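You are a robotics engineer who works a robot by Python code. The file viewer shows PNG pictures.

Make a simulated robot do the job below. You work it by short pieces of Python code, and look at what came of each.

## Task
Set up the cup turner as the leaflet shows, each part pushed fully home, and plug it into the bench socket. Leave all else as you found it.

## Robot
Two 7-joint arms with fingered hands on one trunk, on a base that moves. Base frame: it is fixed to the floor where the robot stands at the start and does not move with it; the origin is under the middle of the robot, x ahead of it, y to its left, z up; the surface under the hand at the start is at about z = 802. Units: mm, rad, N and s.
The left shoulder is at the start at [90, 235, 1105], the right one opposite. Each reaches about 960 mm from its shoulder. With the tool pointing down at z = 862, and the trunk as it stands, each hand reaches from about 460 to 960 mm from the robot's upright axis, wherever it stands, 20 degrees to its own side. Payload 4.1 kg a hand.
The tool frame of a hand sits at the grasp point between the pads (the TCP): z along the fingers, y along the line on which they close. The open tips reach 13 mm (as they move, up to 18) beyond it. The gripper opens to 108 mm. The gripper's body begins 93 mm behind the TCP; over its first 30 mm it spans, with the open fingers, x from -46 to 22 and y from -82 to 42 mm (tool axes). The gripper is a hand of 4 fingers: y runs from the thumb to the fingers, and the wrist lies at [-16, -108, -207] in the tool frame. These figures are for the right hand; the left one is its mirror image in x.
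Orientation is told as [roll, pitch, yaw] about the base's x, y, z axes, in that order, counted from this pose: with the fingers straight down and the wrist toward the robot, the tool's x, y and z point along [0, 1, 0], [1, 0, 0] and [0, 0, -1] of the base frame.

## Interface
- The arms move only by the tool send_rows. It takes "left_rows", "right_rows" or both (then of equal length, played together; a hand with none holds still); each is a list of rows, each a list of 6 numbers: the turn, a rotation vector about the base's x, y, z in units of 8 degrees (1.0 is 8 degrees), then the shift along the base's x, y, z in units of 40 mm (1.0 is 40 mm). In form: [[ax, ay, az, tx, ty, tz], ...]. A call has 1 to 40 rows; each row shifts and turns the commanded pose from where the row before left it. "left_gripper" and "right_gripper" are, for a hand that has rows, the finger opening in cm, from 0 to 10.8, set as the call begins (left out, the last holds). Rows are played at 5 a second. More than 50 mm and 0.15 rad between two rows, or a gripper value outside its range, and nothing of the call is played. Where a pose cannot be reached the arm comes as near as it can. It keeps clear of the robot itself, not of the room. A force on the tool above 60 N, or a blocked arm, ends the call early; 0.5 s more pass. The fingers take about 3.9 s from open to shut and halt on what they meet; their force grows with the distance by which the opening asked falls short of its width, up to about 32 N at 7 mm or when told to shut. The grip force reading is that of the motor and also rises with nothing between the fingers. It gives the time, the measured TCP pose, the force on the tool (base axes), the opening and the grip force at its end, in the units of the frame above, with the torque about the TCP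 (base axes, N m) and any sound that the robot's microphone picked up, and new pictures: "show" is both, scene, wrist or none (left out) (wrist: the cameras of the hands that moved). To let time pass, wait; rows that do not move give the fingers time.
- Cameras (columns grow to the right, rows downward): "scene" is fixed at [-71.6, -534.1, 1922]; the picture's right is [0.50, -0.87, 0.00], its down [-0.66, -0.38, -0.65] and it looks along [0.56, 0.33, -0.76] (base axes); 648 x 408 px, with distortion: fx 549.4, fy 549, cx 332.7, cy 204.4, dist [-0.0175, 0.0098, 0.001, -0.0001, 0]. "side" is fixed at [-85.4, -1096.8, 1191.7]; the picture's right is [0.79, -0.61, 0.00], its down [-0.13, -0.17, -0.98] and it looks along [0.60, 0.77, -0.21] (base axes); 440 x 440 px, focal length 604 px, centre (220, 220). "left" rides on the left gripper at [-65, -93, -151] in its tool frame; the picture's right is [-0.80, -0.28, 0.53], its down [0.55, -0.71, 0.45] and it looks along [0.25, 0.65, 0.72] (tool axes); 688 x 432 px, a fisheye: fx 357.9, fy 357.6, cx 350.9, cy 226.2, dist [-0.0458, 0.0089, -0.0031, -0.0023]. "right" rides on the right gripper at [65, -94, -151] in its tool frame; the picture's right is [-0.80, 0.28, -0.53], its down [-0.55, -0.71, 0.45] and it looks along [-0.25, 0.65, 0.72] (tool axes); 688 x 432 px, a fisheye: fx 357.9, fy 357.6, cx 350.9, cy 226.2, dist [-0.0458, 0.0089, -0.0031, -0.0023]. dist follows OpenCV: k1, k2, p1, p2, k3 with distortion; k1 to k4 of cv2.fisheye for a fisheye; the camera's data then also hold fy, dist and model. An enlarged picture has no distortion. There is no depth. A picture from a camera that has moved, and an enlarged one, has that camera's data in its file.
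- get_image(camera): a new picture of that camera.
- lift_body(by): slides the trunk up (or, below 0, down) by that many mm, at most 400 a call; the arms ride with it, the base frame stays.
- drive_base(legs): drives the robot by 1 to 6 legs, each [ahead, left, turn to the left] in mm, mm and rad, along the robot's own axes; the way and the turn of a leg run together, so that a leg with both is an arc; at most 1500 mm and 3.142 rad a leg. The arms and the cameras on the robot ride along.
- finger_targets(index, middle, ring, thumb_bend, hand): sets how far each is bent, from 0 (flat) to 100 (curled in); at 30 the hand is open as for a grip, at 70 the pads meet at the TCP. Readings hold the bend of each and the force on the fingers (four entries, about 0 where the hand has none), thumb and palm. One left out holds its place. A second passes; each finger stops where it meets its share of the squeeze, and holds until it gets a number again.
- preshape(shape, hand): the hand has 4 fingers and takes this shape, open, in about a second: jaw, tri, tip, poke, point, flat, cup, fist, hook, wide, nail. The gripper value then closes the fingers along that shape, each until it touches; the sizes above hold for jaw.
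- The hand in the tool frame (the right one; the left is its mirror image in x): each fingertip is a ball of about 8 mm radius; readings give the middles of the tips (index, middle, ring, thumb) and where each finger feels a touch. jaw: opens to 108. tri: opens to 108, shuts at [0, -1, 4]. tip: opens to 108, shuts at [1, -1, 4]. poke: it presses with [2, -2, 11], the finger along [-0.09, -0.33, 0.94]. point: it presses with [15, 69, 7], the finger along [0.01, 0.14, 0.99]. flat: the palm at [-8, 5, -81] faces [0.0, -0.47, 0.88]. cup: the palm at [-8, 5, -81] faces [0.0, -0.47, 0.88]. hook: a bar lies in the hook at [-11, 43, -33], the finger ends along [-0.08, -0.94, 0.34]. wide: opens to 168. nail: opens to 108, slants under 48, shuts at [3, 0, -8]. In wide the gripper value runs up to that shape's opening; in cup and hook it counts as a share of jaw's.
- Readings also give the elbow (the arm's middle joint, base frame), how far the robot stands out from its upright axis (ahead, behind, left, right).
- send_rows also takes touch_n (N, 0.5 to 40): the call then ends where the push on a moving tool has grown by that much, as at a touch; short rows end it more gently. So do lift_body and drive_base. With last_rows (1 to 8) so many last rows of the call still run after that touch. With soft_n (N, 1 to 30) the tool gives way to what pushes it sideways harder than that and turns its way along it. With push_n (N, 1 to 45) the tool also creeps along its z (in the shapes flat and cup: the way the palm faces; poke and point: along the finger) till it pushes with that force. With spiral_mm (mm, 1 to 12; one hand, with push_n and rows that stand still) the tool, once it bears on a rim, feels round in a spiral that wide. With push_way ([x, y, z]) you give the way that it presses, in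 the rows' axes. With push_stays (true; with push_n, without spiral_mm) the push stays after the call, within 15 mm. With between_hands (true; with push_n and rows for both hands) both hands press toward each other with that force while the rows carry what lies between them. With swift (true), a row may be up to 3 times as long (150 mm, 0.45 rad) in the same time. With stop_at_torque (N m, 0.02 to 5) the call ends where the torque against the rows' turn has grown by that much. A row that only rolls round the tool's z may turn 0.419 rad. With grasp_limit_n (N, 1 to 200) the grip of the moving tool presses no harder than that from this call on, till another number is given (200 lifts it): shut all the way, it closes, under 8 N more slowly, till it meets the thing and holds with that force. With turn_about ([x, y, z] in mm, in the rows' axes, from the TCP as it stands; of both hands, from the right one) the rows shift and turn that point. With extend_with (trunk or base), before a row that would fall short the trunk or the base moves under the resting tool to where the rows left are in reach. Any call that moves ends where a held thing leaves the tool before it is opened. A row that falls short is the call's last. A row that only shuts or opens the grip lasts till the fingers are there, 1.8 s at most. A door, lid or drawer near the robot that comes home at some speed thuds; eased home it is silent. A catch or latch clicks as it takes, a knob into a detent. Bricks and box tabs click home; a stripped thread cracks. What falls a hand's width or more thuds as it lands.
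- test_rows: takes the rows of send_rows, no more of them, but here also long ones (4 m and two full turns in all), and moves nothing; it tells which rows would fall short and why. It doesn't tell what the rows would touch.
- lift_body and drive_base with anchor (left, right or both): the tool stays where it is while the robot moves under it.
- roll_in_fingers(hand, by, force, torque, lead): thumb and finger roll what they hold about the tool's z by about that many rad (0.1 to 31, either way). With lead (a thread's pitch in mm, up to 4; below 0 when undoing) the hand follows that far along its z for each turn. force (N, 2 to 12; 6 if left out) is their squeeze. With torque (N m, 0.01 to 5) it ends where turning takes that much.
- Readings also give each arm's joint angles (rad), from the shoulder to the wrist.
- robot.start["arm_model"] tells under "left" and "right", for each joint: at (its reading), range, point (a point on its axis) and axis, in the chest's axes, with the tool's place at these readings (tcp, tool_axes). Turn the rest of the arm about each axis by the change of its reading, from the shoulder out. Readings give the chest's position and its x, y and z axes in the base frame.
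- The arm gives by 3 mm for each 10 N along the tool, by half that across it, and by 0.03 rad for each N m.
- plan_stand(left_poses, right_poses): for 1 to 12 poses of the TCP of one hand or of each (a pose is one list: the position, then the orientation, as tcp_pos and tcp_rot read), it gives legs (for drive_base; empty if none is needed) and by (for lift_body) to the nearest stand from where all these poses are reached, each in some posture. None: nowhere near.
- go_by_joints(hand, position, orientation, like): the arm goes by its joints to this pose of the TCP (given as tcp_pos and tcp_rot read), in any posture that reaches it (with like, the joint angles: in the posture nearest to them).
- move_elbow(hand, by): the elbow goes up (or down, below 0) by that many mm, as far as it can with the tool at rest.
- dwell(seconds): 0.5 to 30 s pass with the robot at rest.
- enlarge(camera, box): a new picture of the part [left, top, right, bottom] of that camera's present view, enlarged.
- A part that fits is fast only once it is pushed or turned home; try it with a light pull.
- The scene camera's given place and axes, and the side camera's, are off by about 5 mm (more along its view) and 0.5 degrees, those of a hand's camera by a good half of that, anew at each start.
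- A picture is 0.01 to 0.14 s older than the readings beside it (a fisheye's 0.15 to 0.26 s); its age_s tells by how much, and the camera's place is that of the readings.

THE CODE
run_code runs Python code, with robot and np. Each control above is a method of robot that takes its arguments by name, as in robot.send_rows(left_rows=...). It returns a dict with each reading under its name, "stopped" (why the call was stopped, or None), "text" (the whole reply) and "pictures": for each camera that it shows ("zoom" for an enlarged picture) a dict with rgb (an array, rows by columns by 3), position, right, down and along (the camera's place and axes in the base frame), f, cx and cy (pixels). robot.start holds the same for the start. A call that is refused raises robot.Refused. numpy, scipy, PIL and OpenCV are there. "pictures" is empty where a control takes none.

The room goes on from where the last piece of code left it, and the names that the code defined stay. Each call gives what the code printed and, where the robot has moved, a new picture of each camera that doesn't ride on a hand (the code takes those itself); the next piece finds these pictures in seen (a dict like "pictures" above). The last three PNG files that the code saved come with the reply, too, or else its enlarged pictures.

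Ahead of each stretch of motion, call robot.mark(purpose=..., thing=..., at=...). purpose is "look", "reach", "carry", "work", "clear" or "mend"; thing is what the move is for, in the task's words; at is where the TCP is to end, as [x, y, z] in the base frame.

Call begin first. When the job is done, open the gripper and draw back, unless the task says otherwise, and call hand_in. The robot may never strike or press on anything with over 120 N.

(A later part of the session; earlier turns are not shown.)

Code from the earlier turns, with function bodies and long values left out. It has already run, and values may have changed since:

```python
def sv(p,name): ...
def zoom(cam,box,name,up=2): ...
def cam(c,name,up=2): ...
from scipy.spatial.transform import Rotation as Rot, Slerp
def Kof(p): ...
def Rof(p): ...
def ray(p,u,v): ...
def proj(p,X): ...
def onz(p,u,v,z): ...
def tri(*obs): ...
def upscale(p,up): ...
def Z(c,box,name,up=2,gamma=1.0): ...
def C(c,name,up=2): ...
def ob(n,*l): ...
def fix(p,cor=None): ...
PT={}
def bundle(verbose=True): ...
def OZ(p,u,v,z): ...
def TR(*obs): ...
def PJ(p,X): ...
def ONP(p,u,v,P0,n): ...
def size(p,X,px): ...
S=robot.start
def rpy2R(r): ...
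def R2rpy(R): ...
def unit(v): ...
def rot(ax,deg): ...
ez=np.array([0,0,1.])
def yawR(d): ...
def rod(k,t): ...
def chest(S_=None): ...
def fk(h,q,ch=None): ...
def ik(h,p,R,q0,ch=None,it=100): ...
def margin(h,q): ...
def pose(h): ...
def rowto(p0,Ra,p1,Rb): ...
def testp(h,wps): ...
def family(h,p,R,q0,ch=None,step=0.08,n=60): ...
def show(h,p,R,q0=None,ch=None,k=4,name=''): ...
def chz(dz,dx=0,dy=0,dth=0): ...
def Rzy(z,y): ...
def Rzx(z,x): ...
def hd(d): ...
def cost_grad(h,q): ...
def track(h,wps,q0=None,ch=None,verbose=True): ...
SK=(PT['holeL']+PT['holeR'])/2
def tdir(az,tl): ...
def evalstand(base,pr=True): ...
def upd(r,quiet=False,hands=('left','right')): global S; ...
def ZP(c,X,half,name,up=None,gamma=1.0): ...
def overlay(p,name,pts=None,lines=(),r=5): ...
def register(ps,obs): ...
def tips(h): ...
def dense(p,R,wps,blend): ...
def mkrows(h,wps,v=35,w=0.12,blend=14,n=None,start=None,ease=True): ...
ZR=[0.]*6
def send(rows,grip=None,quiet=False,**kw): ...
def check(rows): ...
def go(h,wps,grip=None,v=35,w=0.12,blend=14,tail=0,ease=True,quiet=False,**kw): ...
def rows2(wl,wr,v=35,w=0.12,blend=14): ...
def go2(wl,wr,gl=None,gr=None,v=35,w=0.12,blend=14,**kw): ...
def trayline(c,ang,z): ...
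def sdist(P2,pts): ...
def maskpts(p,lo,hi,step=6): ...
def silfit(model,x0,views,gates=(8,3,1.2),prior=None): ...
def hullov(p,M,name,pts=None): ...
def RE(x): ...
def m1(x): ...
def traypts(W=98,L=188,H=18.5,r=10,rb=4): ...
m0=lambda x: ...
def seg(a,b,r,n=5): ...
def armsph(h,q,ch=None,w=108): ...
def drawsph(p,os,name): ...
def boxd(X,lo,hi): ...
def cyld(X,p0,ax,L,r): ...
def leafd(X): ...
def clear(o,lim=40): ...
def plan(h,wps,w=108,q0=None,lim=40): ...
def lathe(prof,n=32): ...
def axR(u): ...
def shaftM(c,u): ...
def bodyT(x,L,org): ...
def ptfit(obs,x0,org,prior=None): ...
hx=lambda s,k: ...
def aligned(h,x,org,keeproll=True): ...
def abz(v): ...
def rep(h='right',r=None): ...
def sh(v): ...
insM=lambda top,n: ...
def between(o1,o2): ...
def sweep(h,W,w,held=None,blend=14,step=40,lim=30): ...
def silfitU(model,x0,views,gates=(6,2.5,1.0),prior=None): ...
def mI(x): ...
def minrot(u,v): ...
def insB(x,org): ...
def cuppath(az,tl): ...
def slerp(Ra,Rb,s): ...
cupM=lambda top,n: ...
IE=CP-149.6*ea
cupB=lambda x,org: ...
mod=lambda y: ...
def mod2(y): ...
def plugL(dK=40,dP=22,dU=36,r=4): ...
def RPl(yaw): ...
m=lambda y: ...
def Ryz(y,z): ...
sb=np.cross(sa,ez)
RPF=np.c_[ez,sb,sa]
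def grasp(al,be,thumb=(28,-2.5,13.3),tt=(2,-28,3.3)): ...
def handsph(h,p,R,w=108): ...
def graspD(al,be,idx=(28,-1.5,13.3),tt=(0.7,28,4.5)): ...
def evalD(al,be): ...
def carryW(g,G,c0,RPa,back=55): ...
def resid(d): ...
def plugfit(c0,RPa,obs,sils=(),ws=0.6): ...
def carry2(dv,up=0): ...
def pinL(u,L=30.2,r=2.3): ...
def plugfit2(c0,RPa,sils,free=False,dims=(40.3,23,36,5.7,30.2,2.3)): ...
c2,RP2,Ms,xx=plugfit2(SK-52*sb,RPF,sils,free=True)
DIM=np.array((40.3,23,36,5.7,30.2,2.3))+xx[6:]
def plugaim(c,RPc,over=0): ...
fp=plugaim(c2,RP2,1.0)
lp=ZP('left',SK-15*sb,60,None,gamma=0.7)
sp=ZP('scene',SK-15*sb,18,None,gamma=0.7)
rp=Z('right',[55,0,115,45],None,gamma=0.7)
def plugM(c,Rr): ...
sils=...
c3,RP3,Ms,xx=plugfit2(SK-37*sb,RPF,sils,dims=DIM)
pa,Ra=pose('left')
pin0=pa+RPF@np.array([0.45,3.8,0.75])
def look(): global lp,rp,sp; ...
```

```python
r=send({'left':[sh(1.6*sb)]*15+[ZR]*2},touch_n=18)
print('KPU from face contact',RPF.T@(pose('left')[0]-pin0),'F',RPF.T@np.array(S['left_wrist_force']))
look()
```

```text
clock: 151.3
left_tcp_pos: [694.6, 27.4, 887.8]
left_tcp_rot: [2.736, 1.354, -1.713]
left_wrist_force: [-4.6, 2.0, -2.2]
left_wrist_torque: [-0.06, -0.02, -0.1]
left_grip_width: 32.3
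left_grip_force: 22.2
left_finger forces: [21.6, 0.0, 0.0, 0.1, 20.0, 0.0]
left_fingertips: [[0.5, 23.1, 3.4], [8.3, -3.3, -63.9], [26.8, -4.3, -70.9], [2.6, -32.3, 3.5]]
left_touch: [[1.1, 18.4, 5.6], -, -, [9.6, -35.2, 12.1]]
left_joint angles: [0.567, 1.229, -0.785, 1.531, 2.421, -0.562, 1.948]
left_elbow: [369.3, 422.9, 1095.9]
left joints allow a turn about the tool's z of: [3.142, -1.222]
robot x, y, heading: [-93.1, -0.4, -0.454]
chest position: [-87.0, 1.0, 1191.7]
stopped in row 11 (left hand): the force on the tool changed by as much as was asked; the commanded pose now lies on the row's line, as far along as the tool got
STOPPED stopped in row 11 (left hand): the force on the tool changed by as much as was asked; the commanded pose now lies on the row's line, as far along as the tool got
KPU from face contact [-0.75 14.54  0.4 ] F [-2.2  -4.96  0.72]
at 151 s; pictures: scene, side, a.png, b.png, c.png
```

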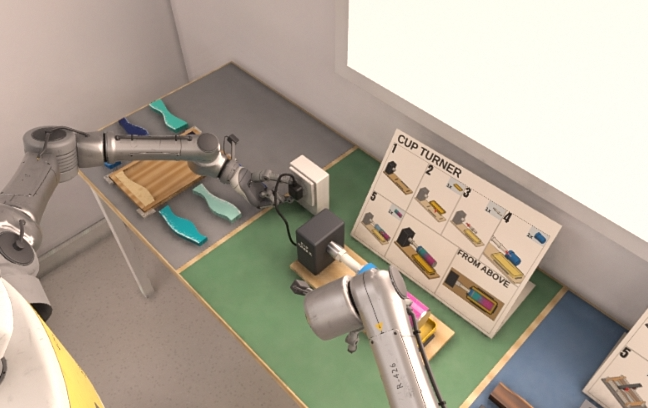

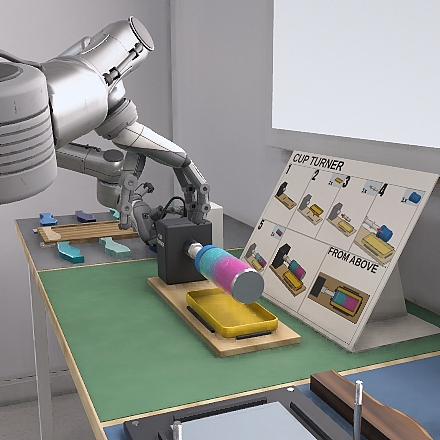

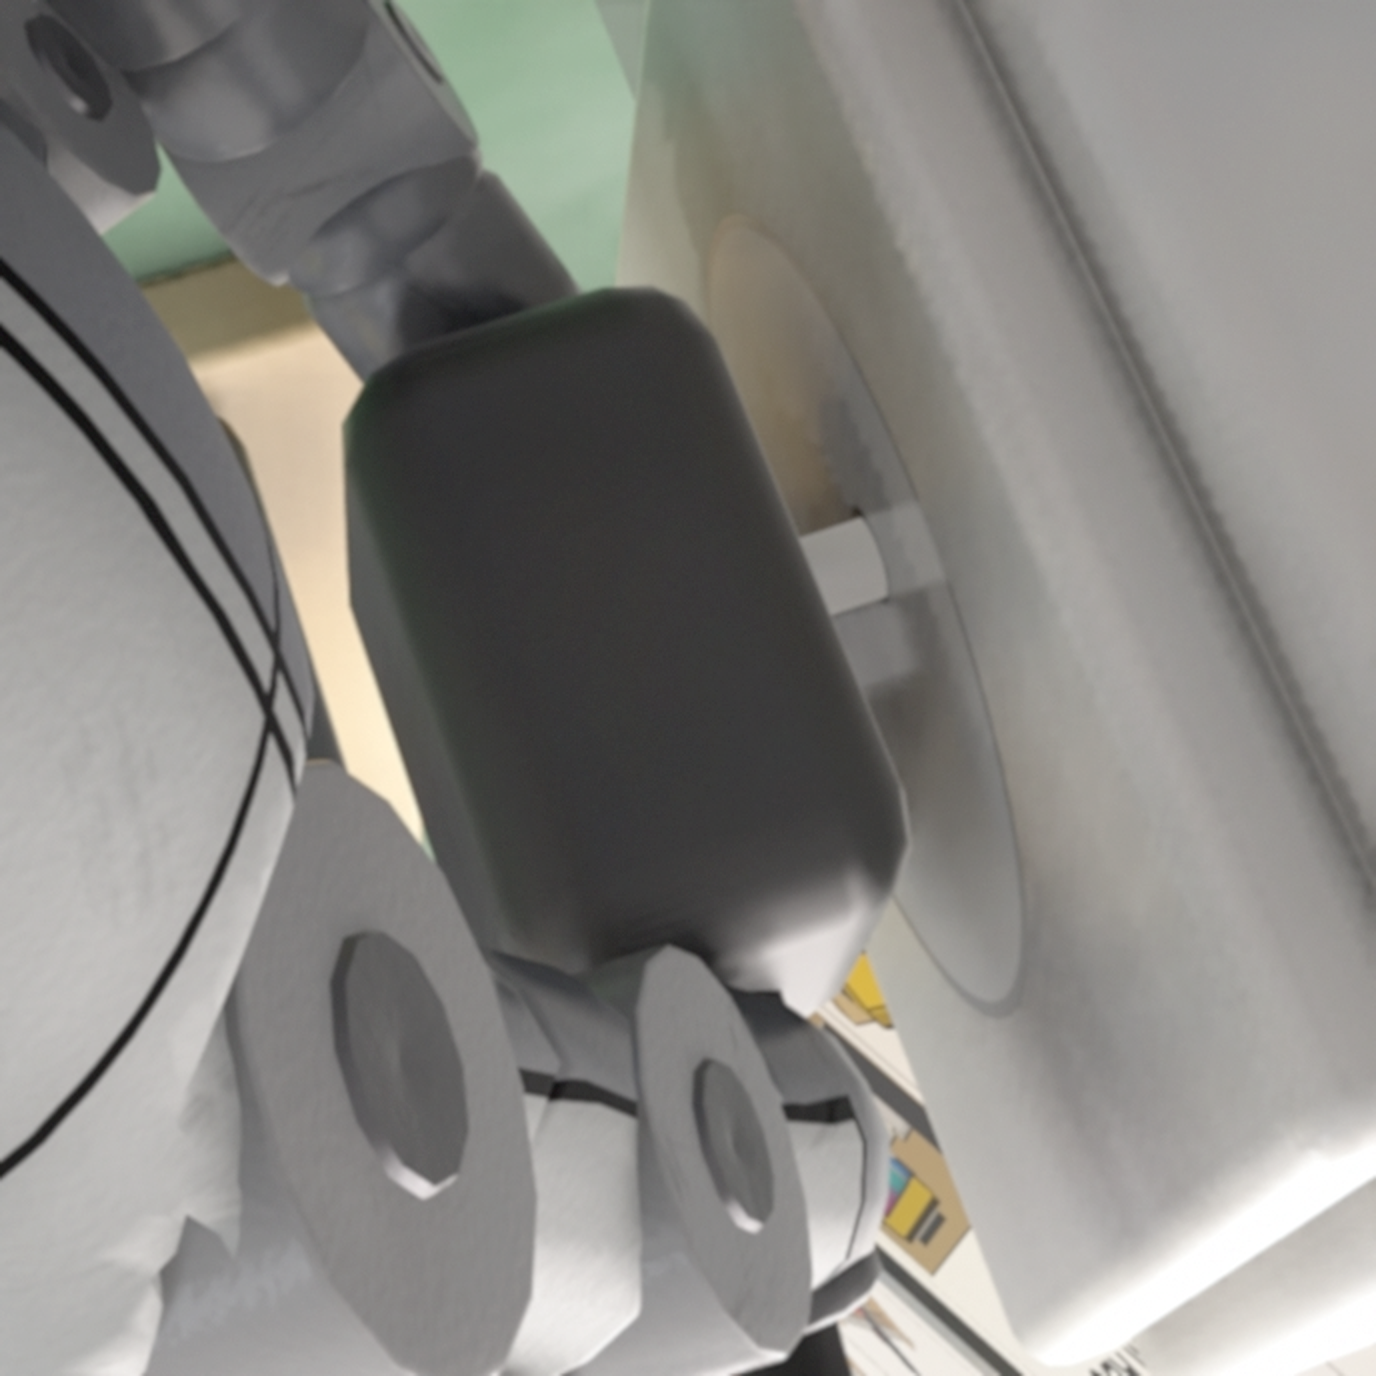

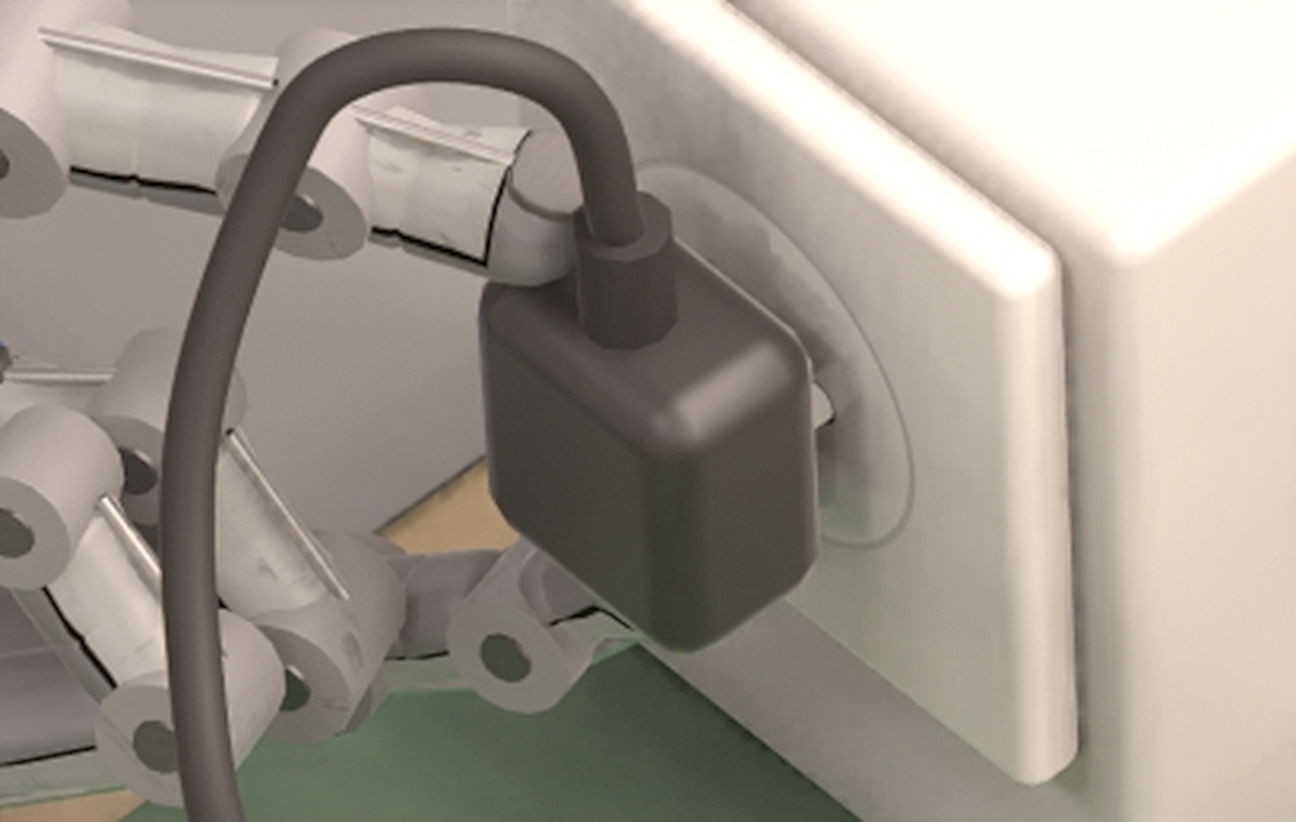

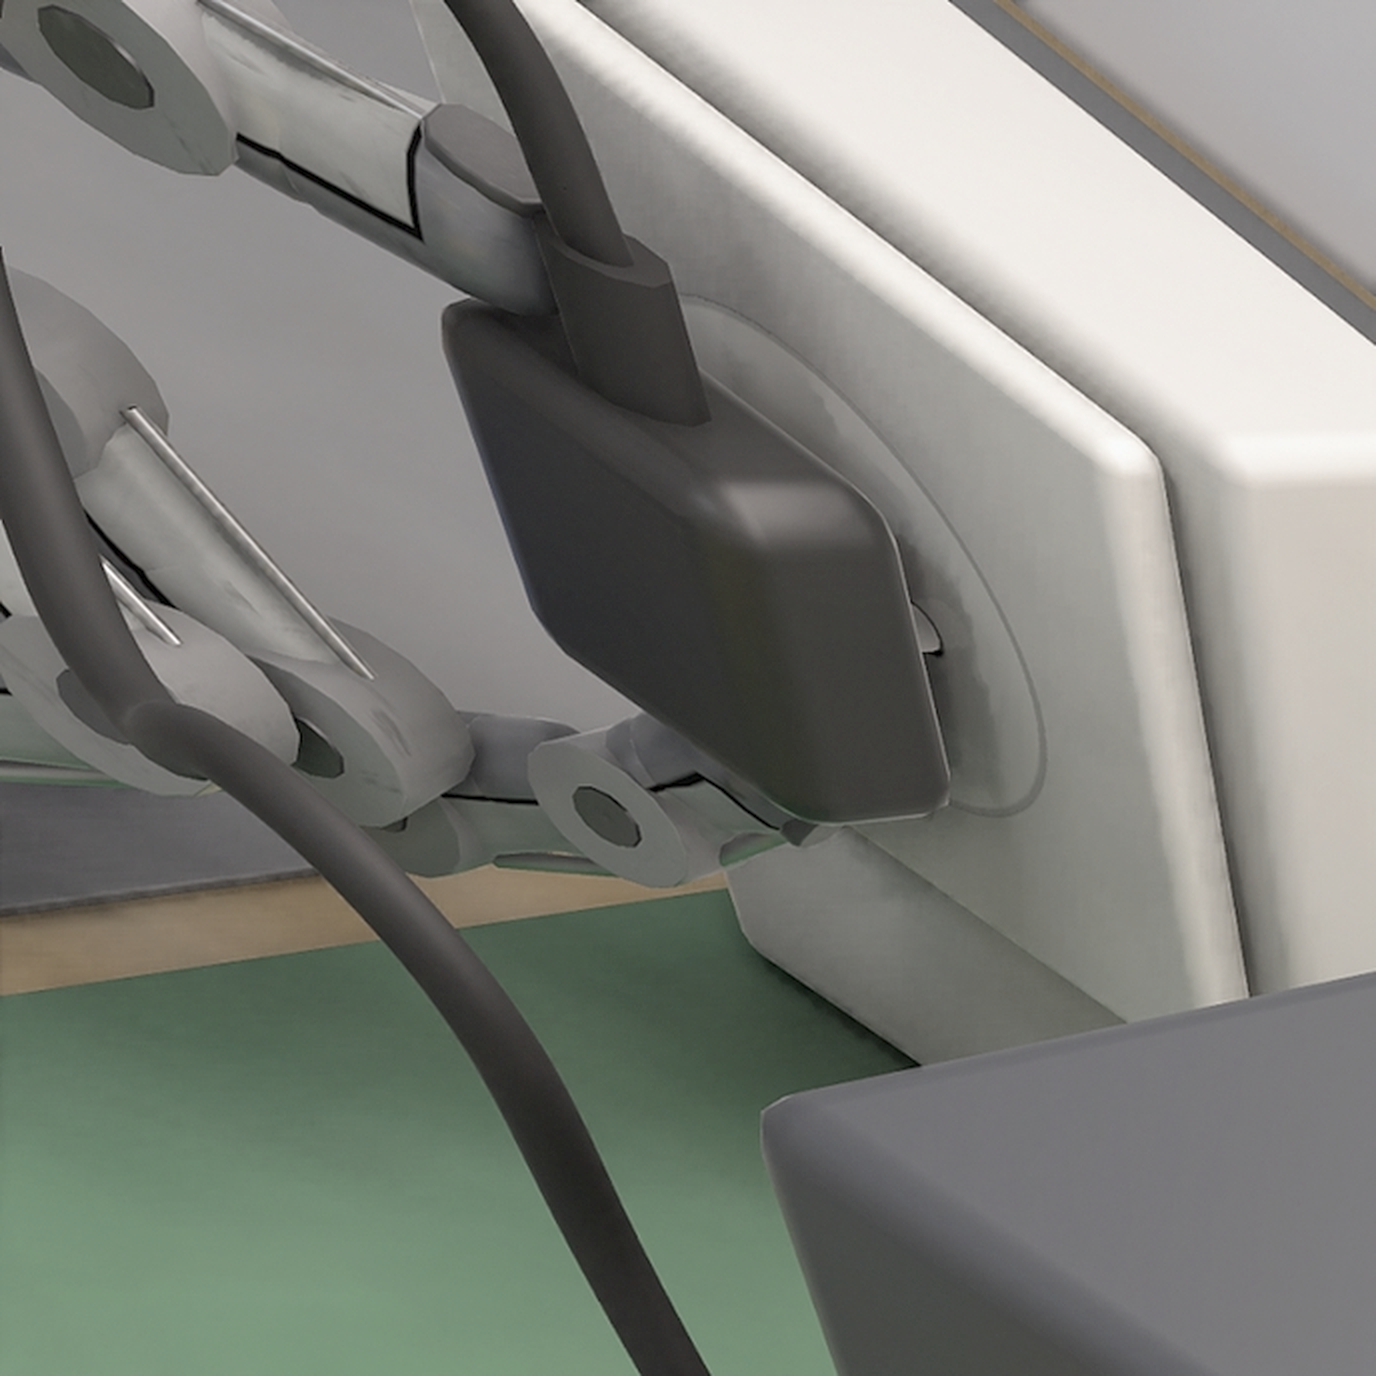

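```python
r=send({'left':[sh(1.6*sb-0.1*ez)]*4+[sh(1.5*sb)]*11+[ZR]*2},{'left':1.4},touch_n=27,grasp_limit_n=28)
print('KPU from face contact',RPF.T@(pose('left')[0]-pin0),'F',RPF.T@np.array(S['left_wrist_force']))
look()
```

```text
clock: 154.5
left_tcp_pos: [701.3, 23.4, 884.3]
left_tcp_rot: [2.689, 1.352, -1.768]
left_wrist_force: [-7.2, 1.9, 0.9]
left_wrist_torque: [-0.04, 0.33, -0.1]
left_grip_width: 31.0
left_grip_force: 27.9
left_finger forces: [25.7, 0.0, 0.0, 0.0, 29.9, 0.0]
left_fingertips: [[0.5, 20.2, 2.9], [10.6, -3.1, -63.7], [26.8, -4.3, -70.9], [3.5, -32.3, 3.0]]
left_touch: [[0.0, 15.9, 4.2], -, -, [8.6, -37.1, 10.9]]
left_joint angles: [0.581, 1.203, -0.778, 1.485, 2.412, -0.6, 1.95]
left_elbow: [373.4, 409.9, 1090.8]
left joints allow a turn about the tool's z of: [2.967, -1.047]
robot x, y, heading: [-92.9, -0.5, -0.454]
chest position: [-88.2, -0.4, 1192.8]
heard: snap
stopped in row 14 (left hand): the force on the tool changed by as much as was asked; the commanded pose now lies on the row's line, as far along as the tool got
STOPPED stopped in row 14 (left hand): the force on the tool changed by as much as was asked; the commanded pose now lies on the row's line, as far along as the tool got
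KPU from face contact [-4.25 22.05 -1.71] F [ 0.9  -7.45 -0.05]
at 155 s; pictures: scene, side, a.png, b.png, c.png
```

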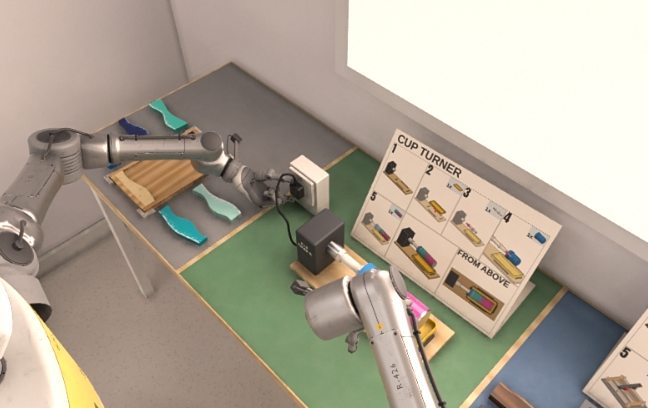

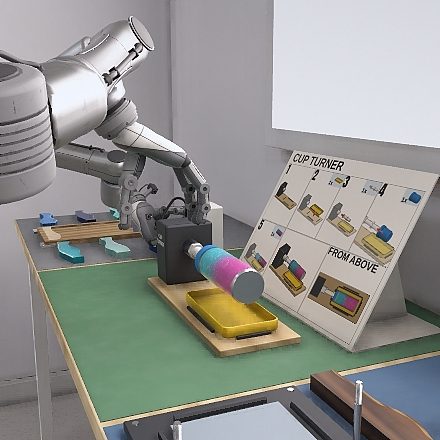

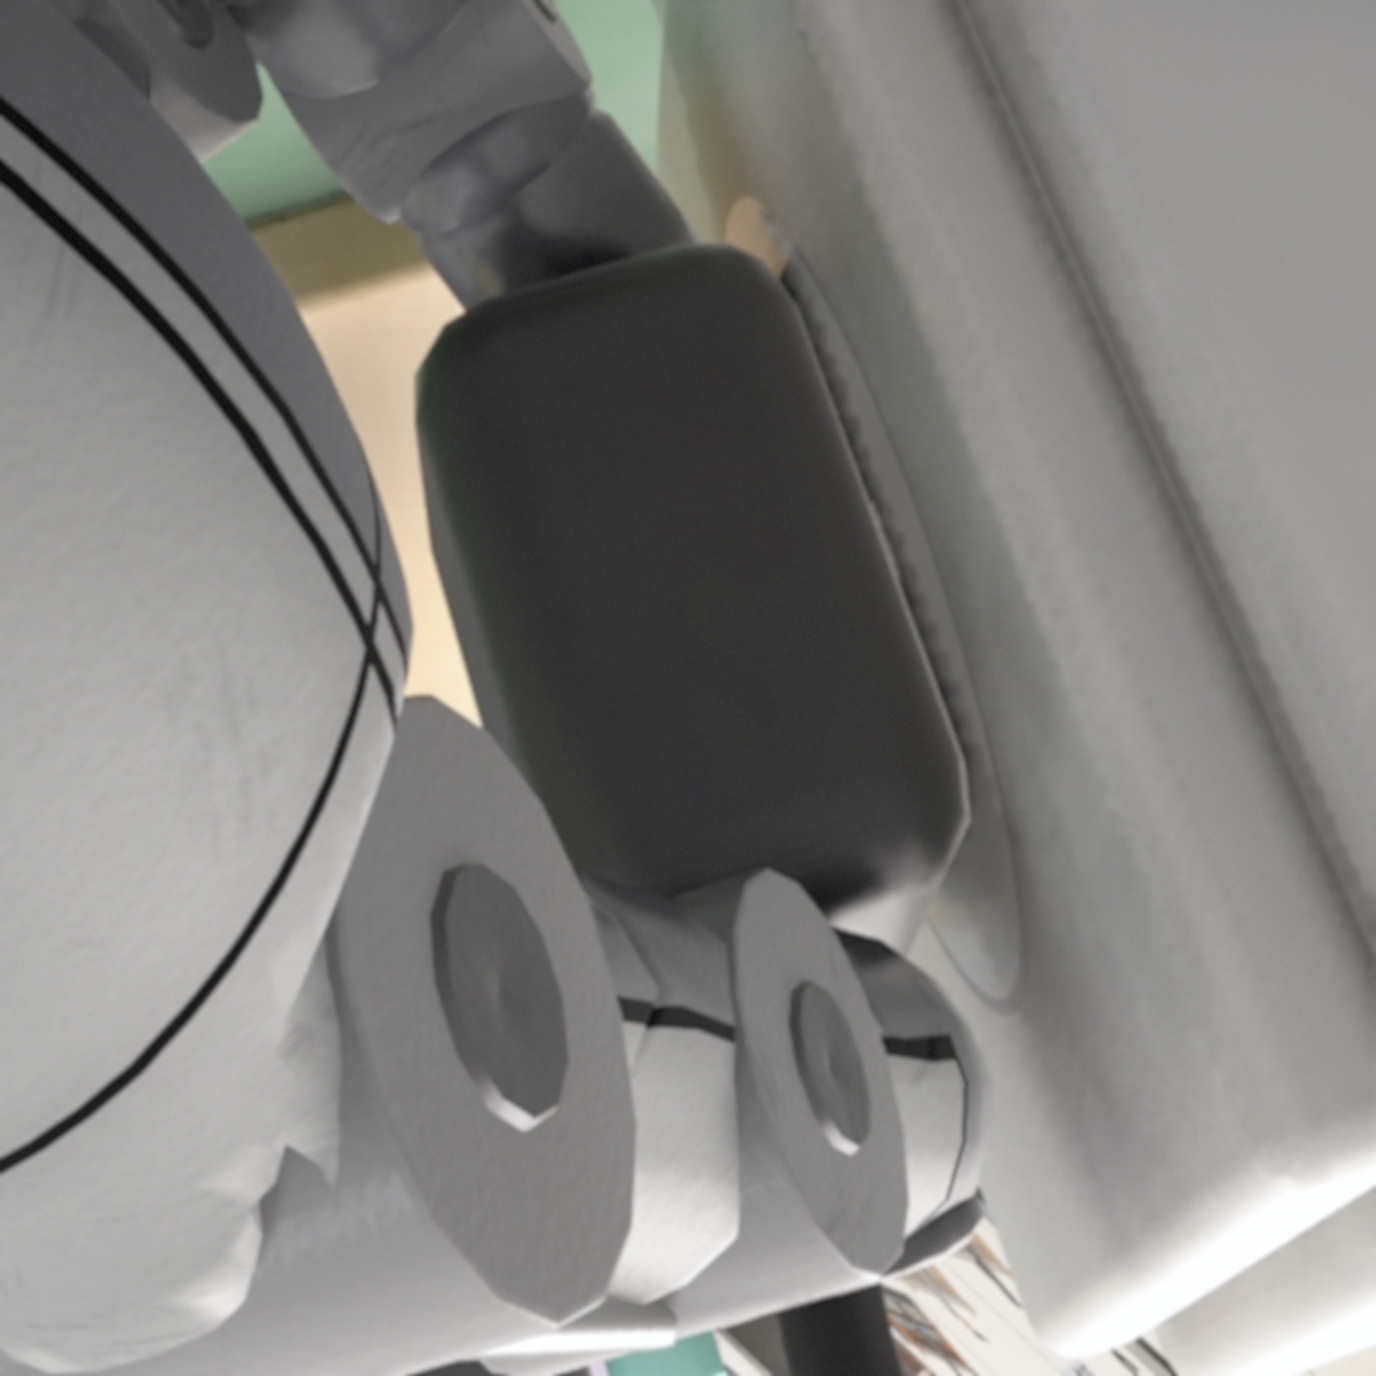

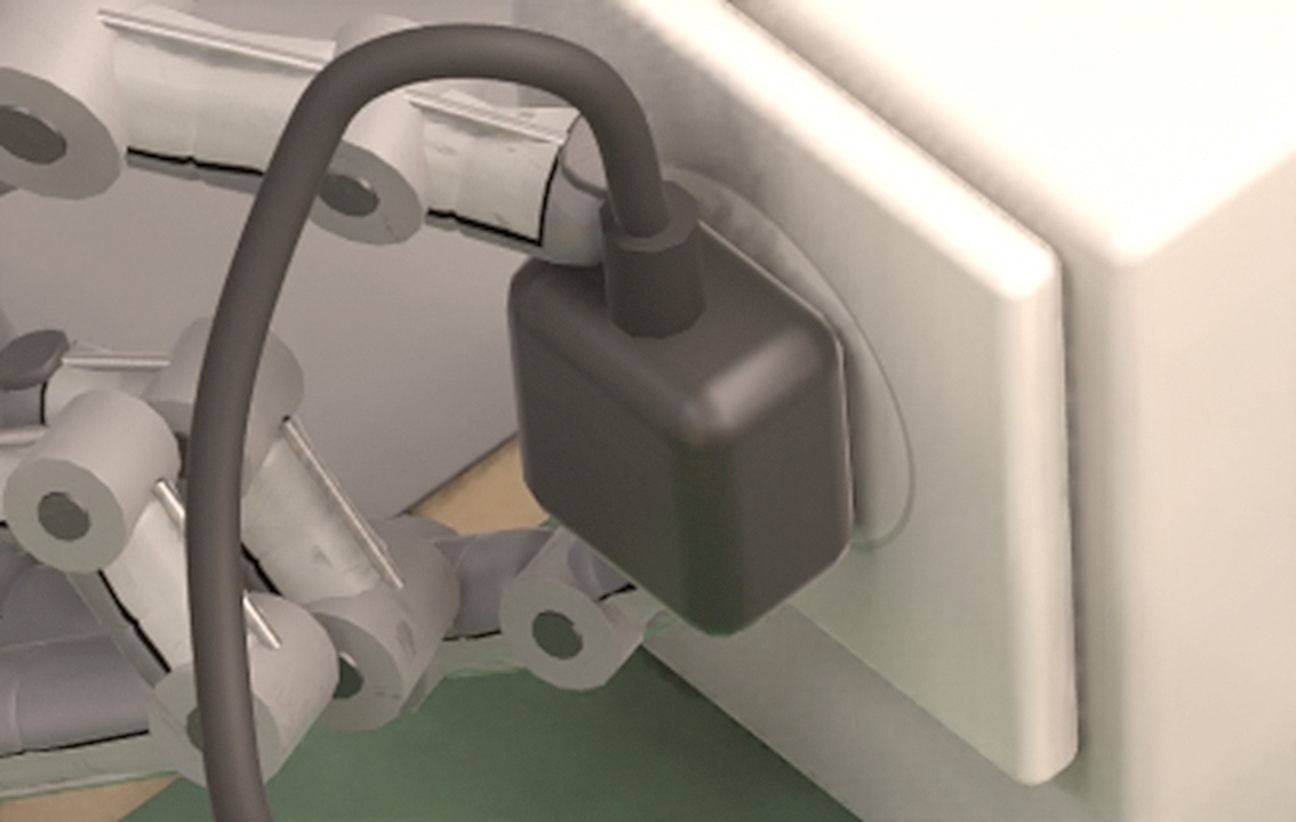

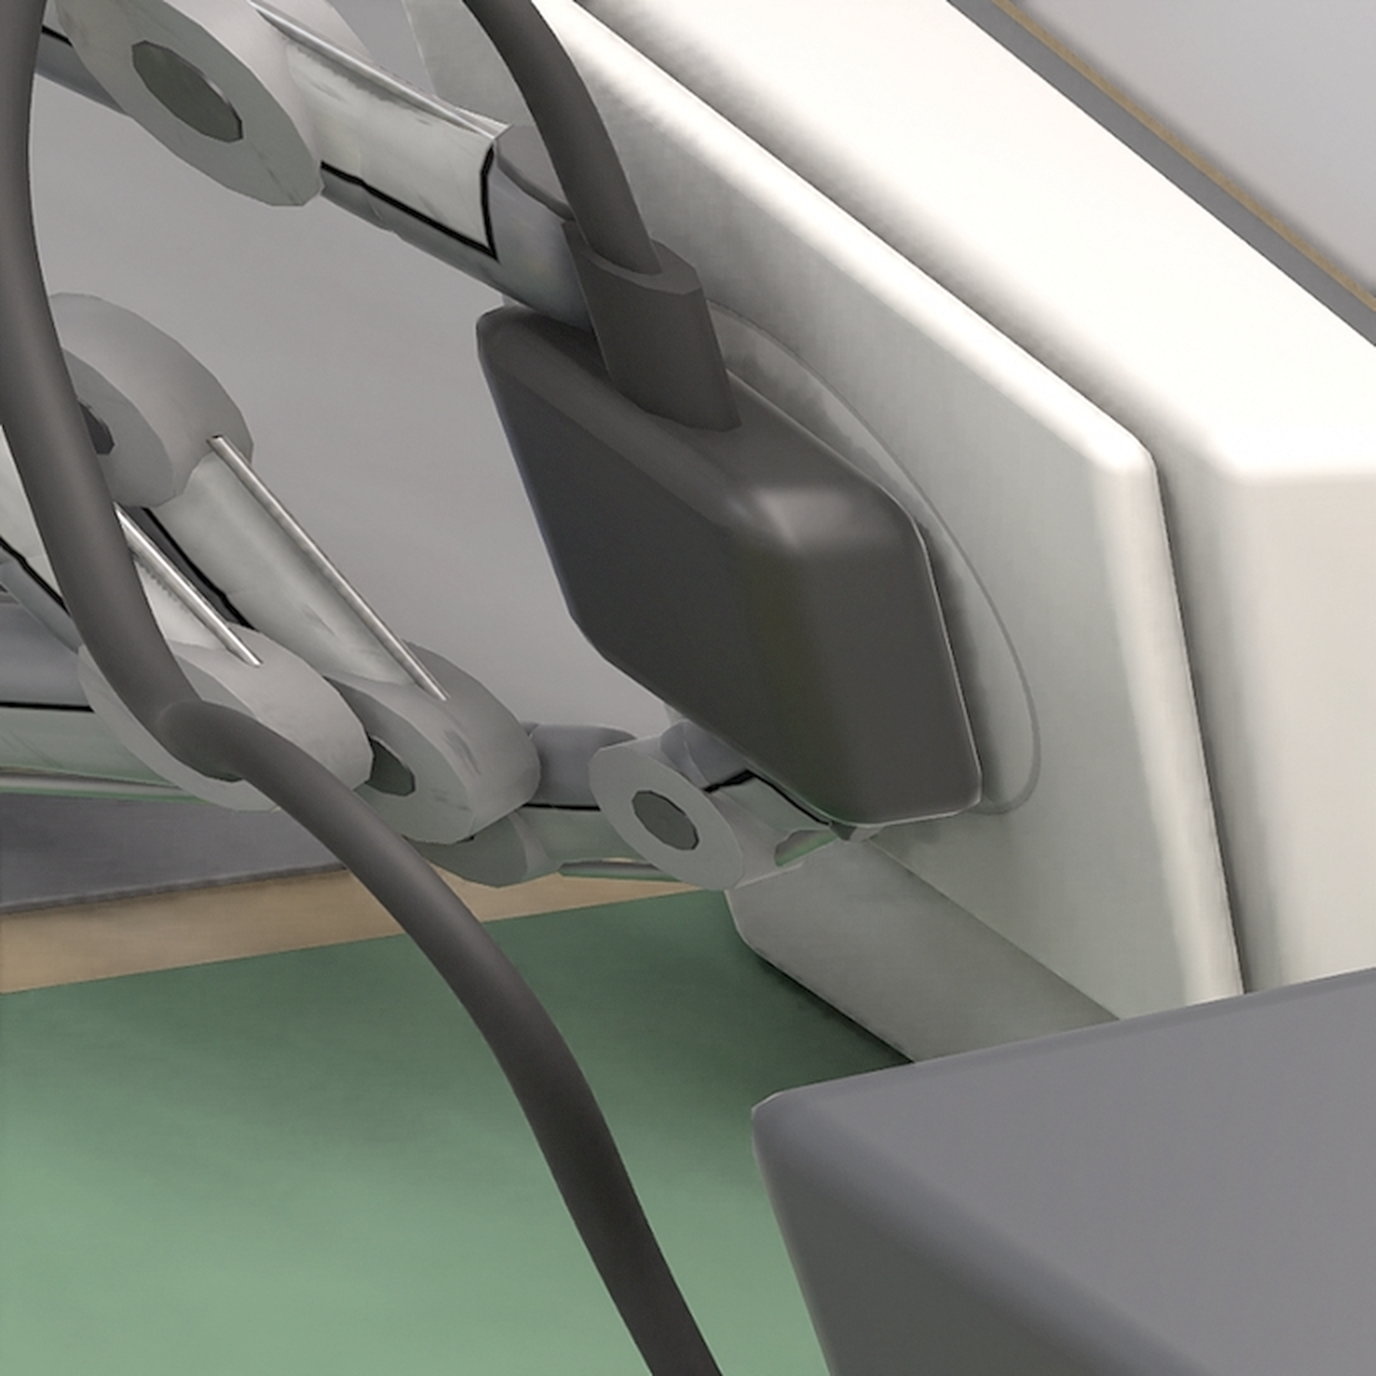

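```python
Psc=[(509,295),(514,380),(524,480),(575,538),(650,598),(720,637),(770,612),(830,572),(854,530),(851,450),(845,355),(824,316),(760,266)]
M0=plugL(40.0,22,36,5.0)
for dims in (DIM[:4],(40.2,23,36,5.7),(40,22,36,5)):
    M0=plugL(*dims)
    y=silfit(lambda y:M0@(RPF@Rot.from_rotvec(np.radians(y[2:5])).as_matrix()).T+SK+RPF@np.array([y[0],y[1],0]),[0,-12,0,0,0],[(sp,Psc)],prior=lambda y:[y[0]*1.0,y[2]*.5,y[3]*.5,y[4]*.5]); print(dims,y)
print('pin tip P',DIM[4])
hullov(sp,plugM(SK-12*sb,RPF)[0],'a.png')
```

```text
fit [(13, 13, 0.12)]
[40.46 24.45 35.9   6.66] [ -1.07 -11.5    0.11  -0.16   0.09]
fit [(13, 13, 0.19)]
(40.2, 23, 36, 5.7) [ -0.63 -11.64   0.29  -0.16   0.57]
fit [(13, 13, 0.28)]
(40, 22, 36, 5) [ -0.33 -11.68   0.55  -0.15   0.7 ]
pin tip P 31.068961245626507
at 155 s; pictures: a.png
```

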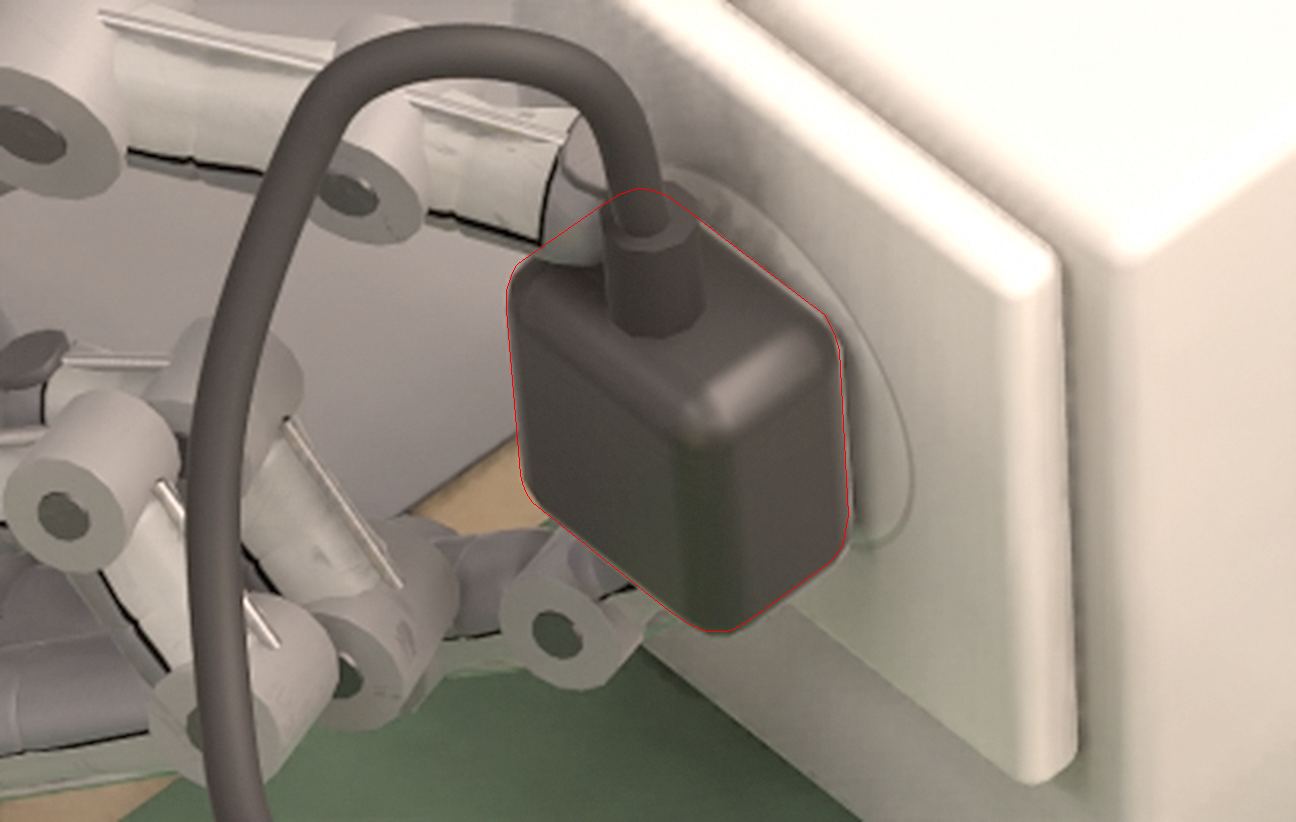

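```python
r=send({'left':[sh(-1.7*sb)]*3+[ZR]*3})
print('KPU from face contact',RPF.T@(pose('left')[0]-pin0),'F',RPF.T@np.array(r['left_mean force']))
sp=ZP('scene',SK-15*sb,18,None,gamma=0.7); hullov(sp,plugM(SK-12*sb,RPF)[0],'a.png')
sc=Z('scene',[190,110,400,290],'b.png'); sd3=ZP('side',IE,75,'c.png')
```

```text
clock: 156.2
left_tcp_pos: [700.6, 22.5, 885.3]
left_tcp_rot: [2.658, 1.352, -1.792]
left_wrist_force: [5.5, -1.0, -0.5]
left_mean force: [4.28, -1.56, 0.51]
left_wrist_torque: [-0.06, 0.48, 0.01]
left_grip_width: 29.3
left_grip_force: 27.7
left_finger forces: [26.5, 0.0, 0.0, 0.0, 29.2, 0.1]
left_fingertips: [[0.0, 21.6, 3.5], [9.1, -2.8, -63.6], [26.8, -4.3, -70.9], [3.5, -32.3, 3.0]]
left_touch: [[-0.1, 16.6, 3.4], -, -, [8.8, -36.3, 11.5]]
left_joint angles: [0.579, 1.213, -0.785, 1.506, 2.412, -0.583, 1.965]
left_elbow: [374.6, 414.0, 1090.5]
left joints allow a turn about the tool's z of: [2.967, -1.222]
robot x, y, heading: [-93.3, -0.4, -0.452]
chest position: [-86.1, -0.9, 1193.6]
KPU from face contact [-3.25 21.62 -2.76] F [ 0.51  4.54 -0.38]
at 156 s; pictures: scene, side, a.png, b.png, c.png
```

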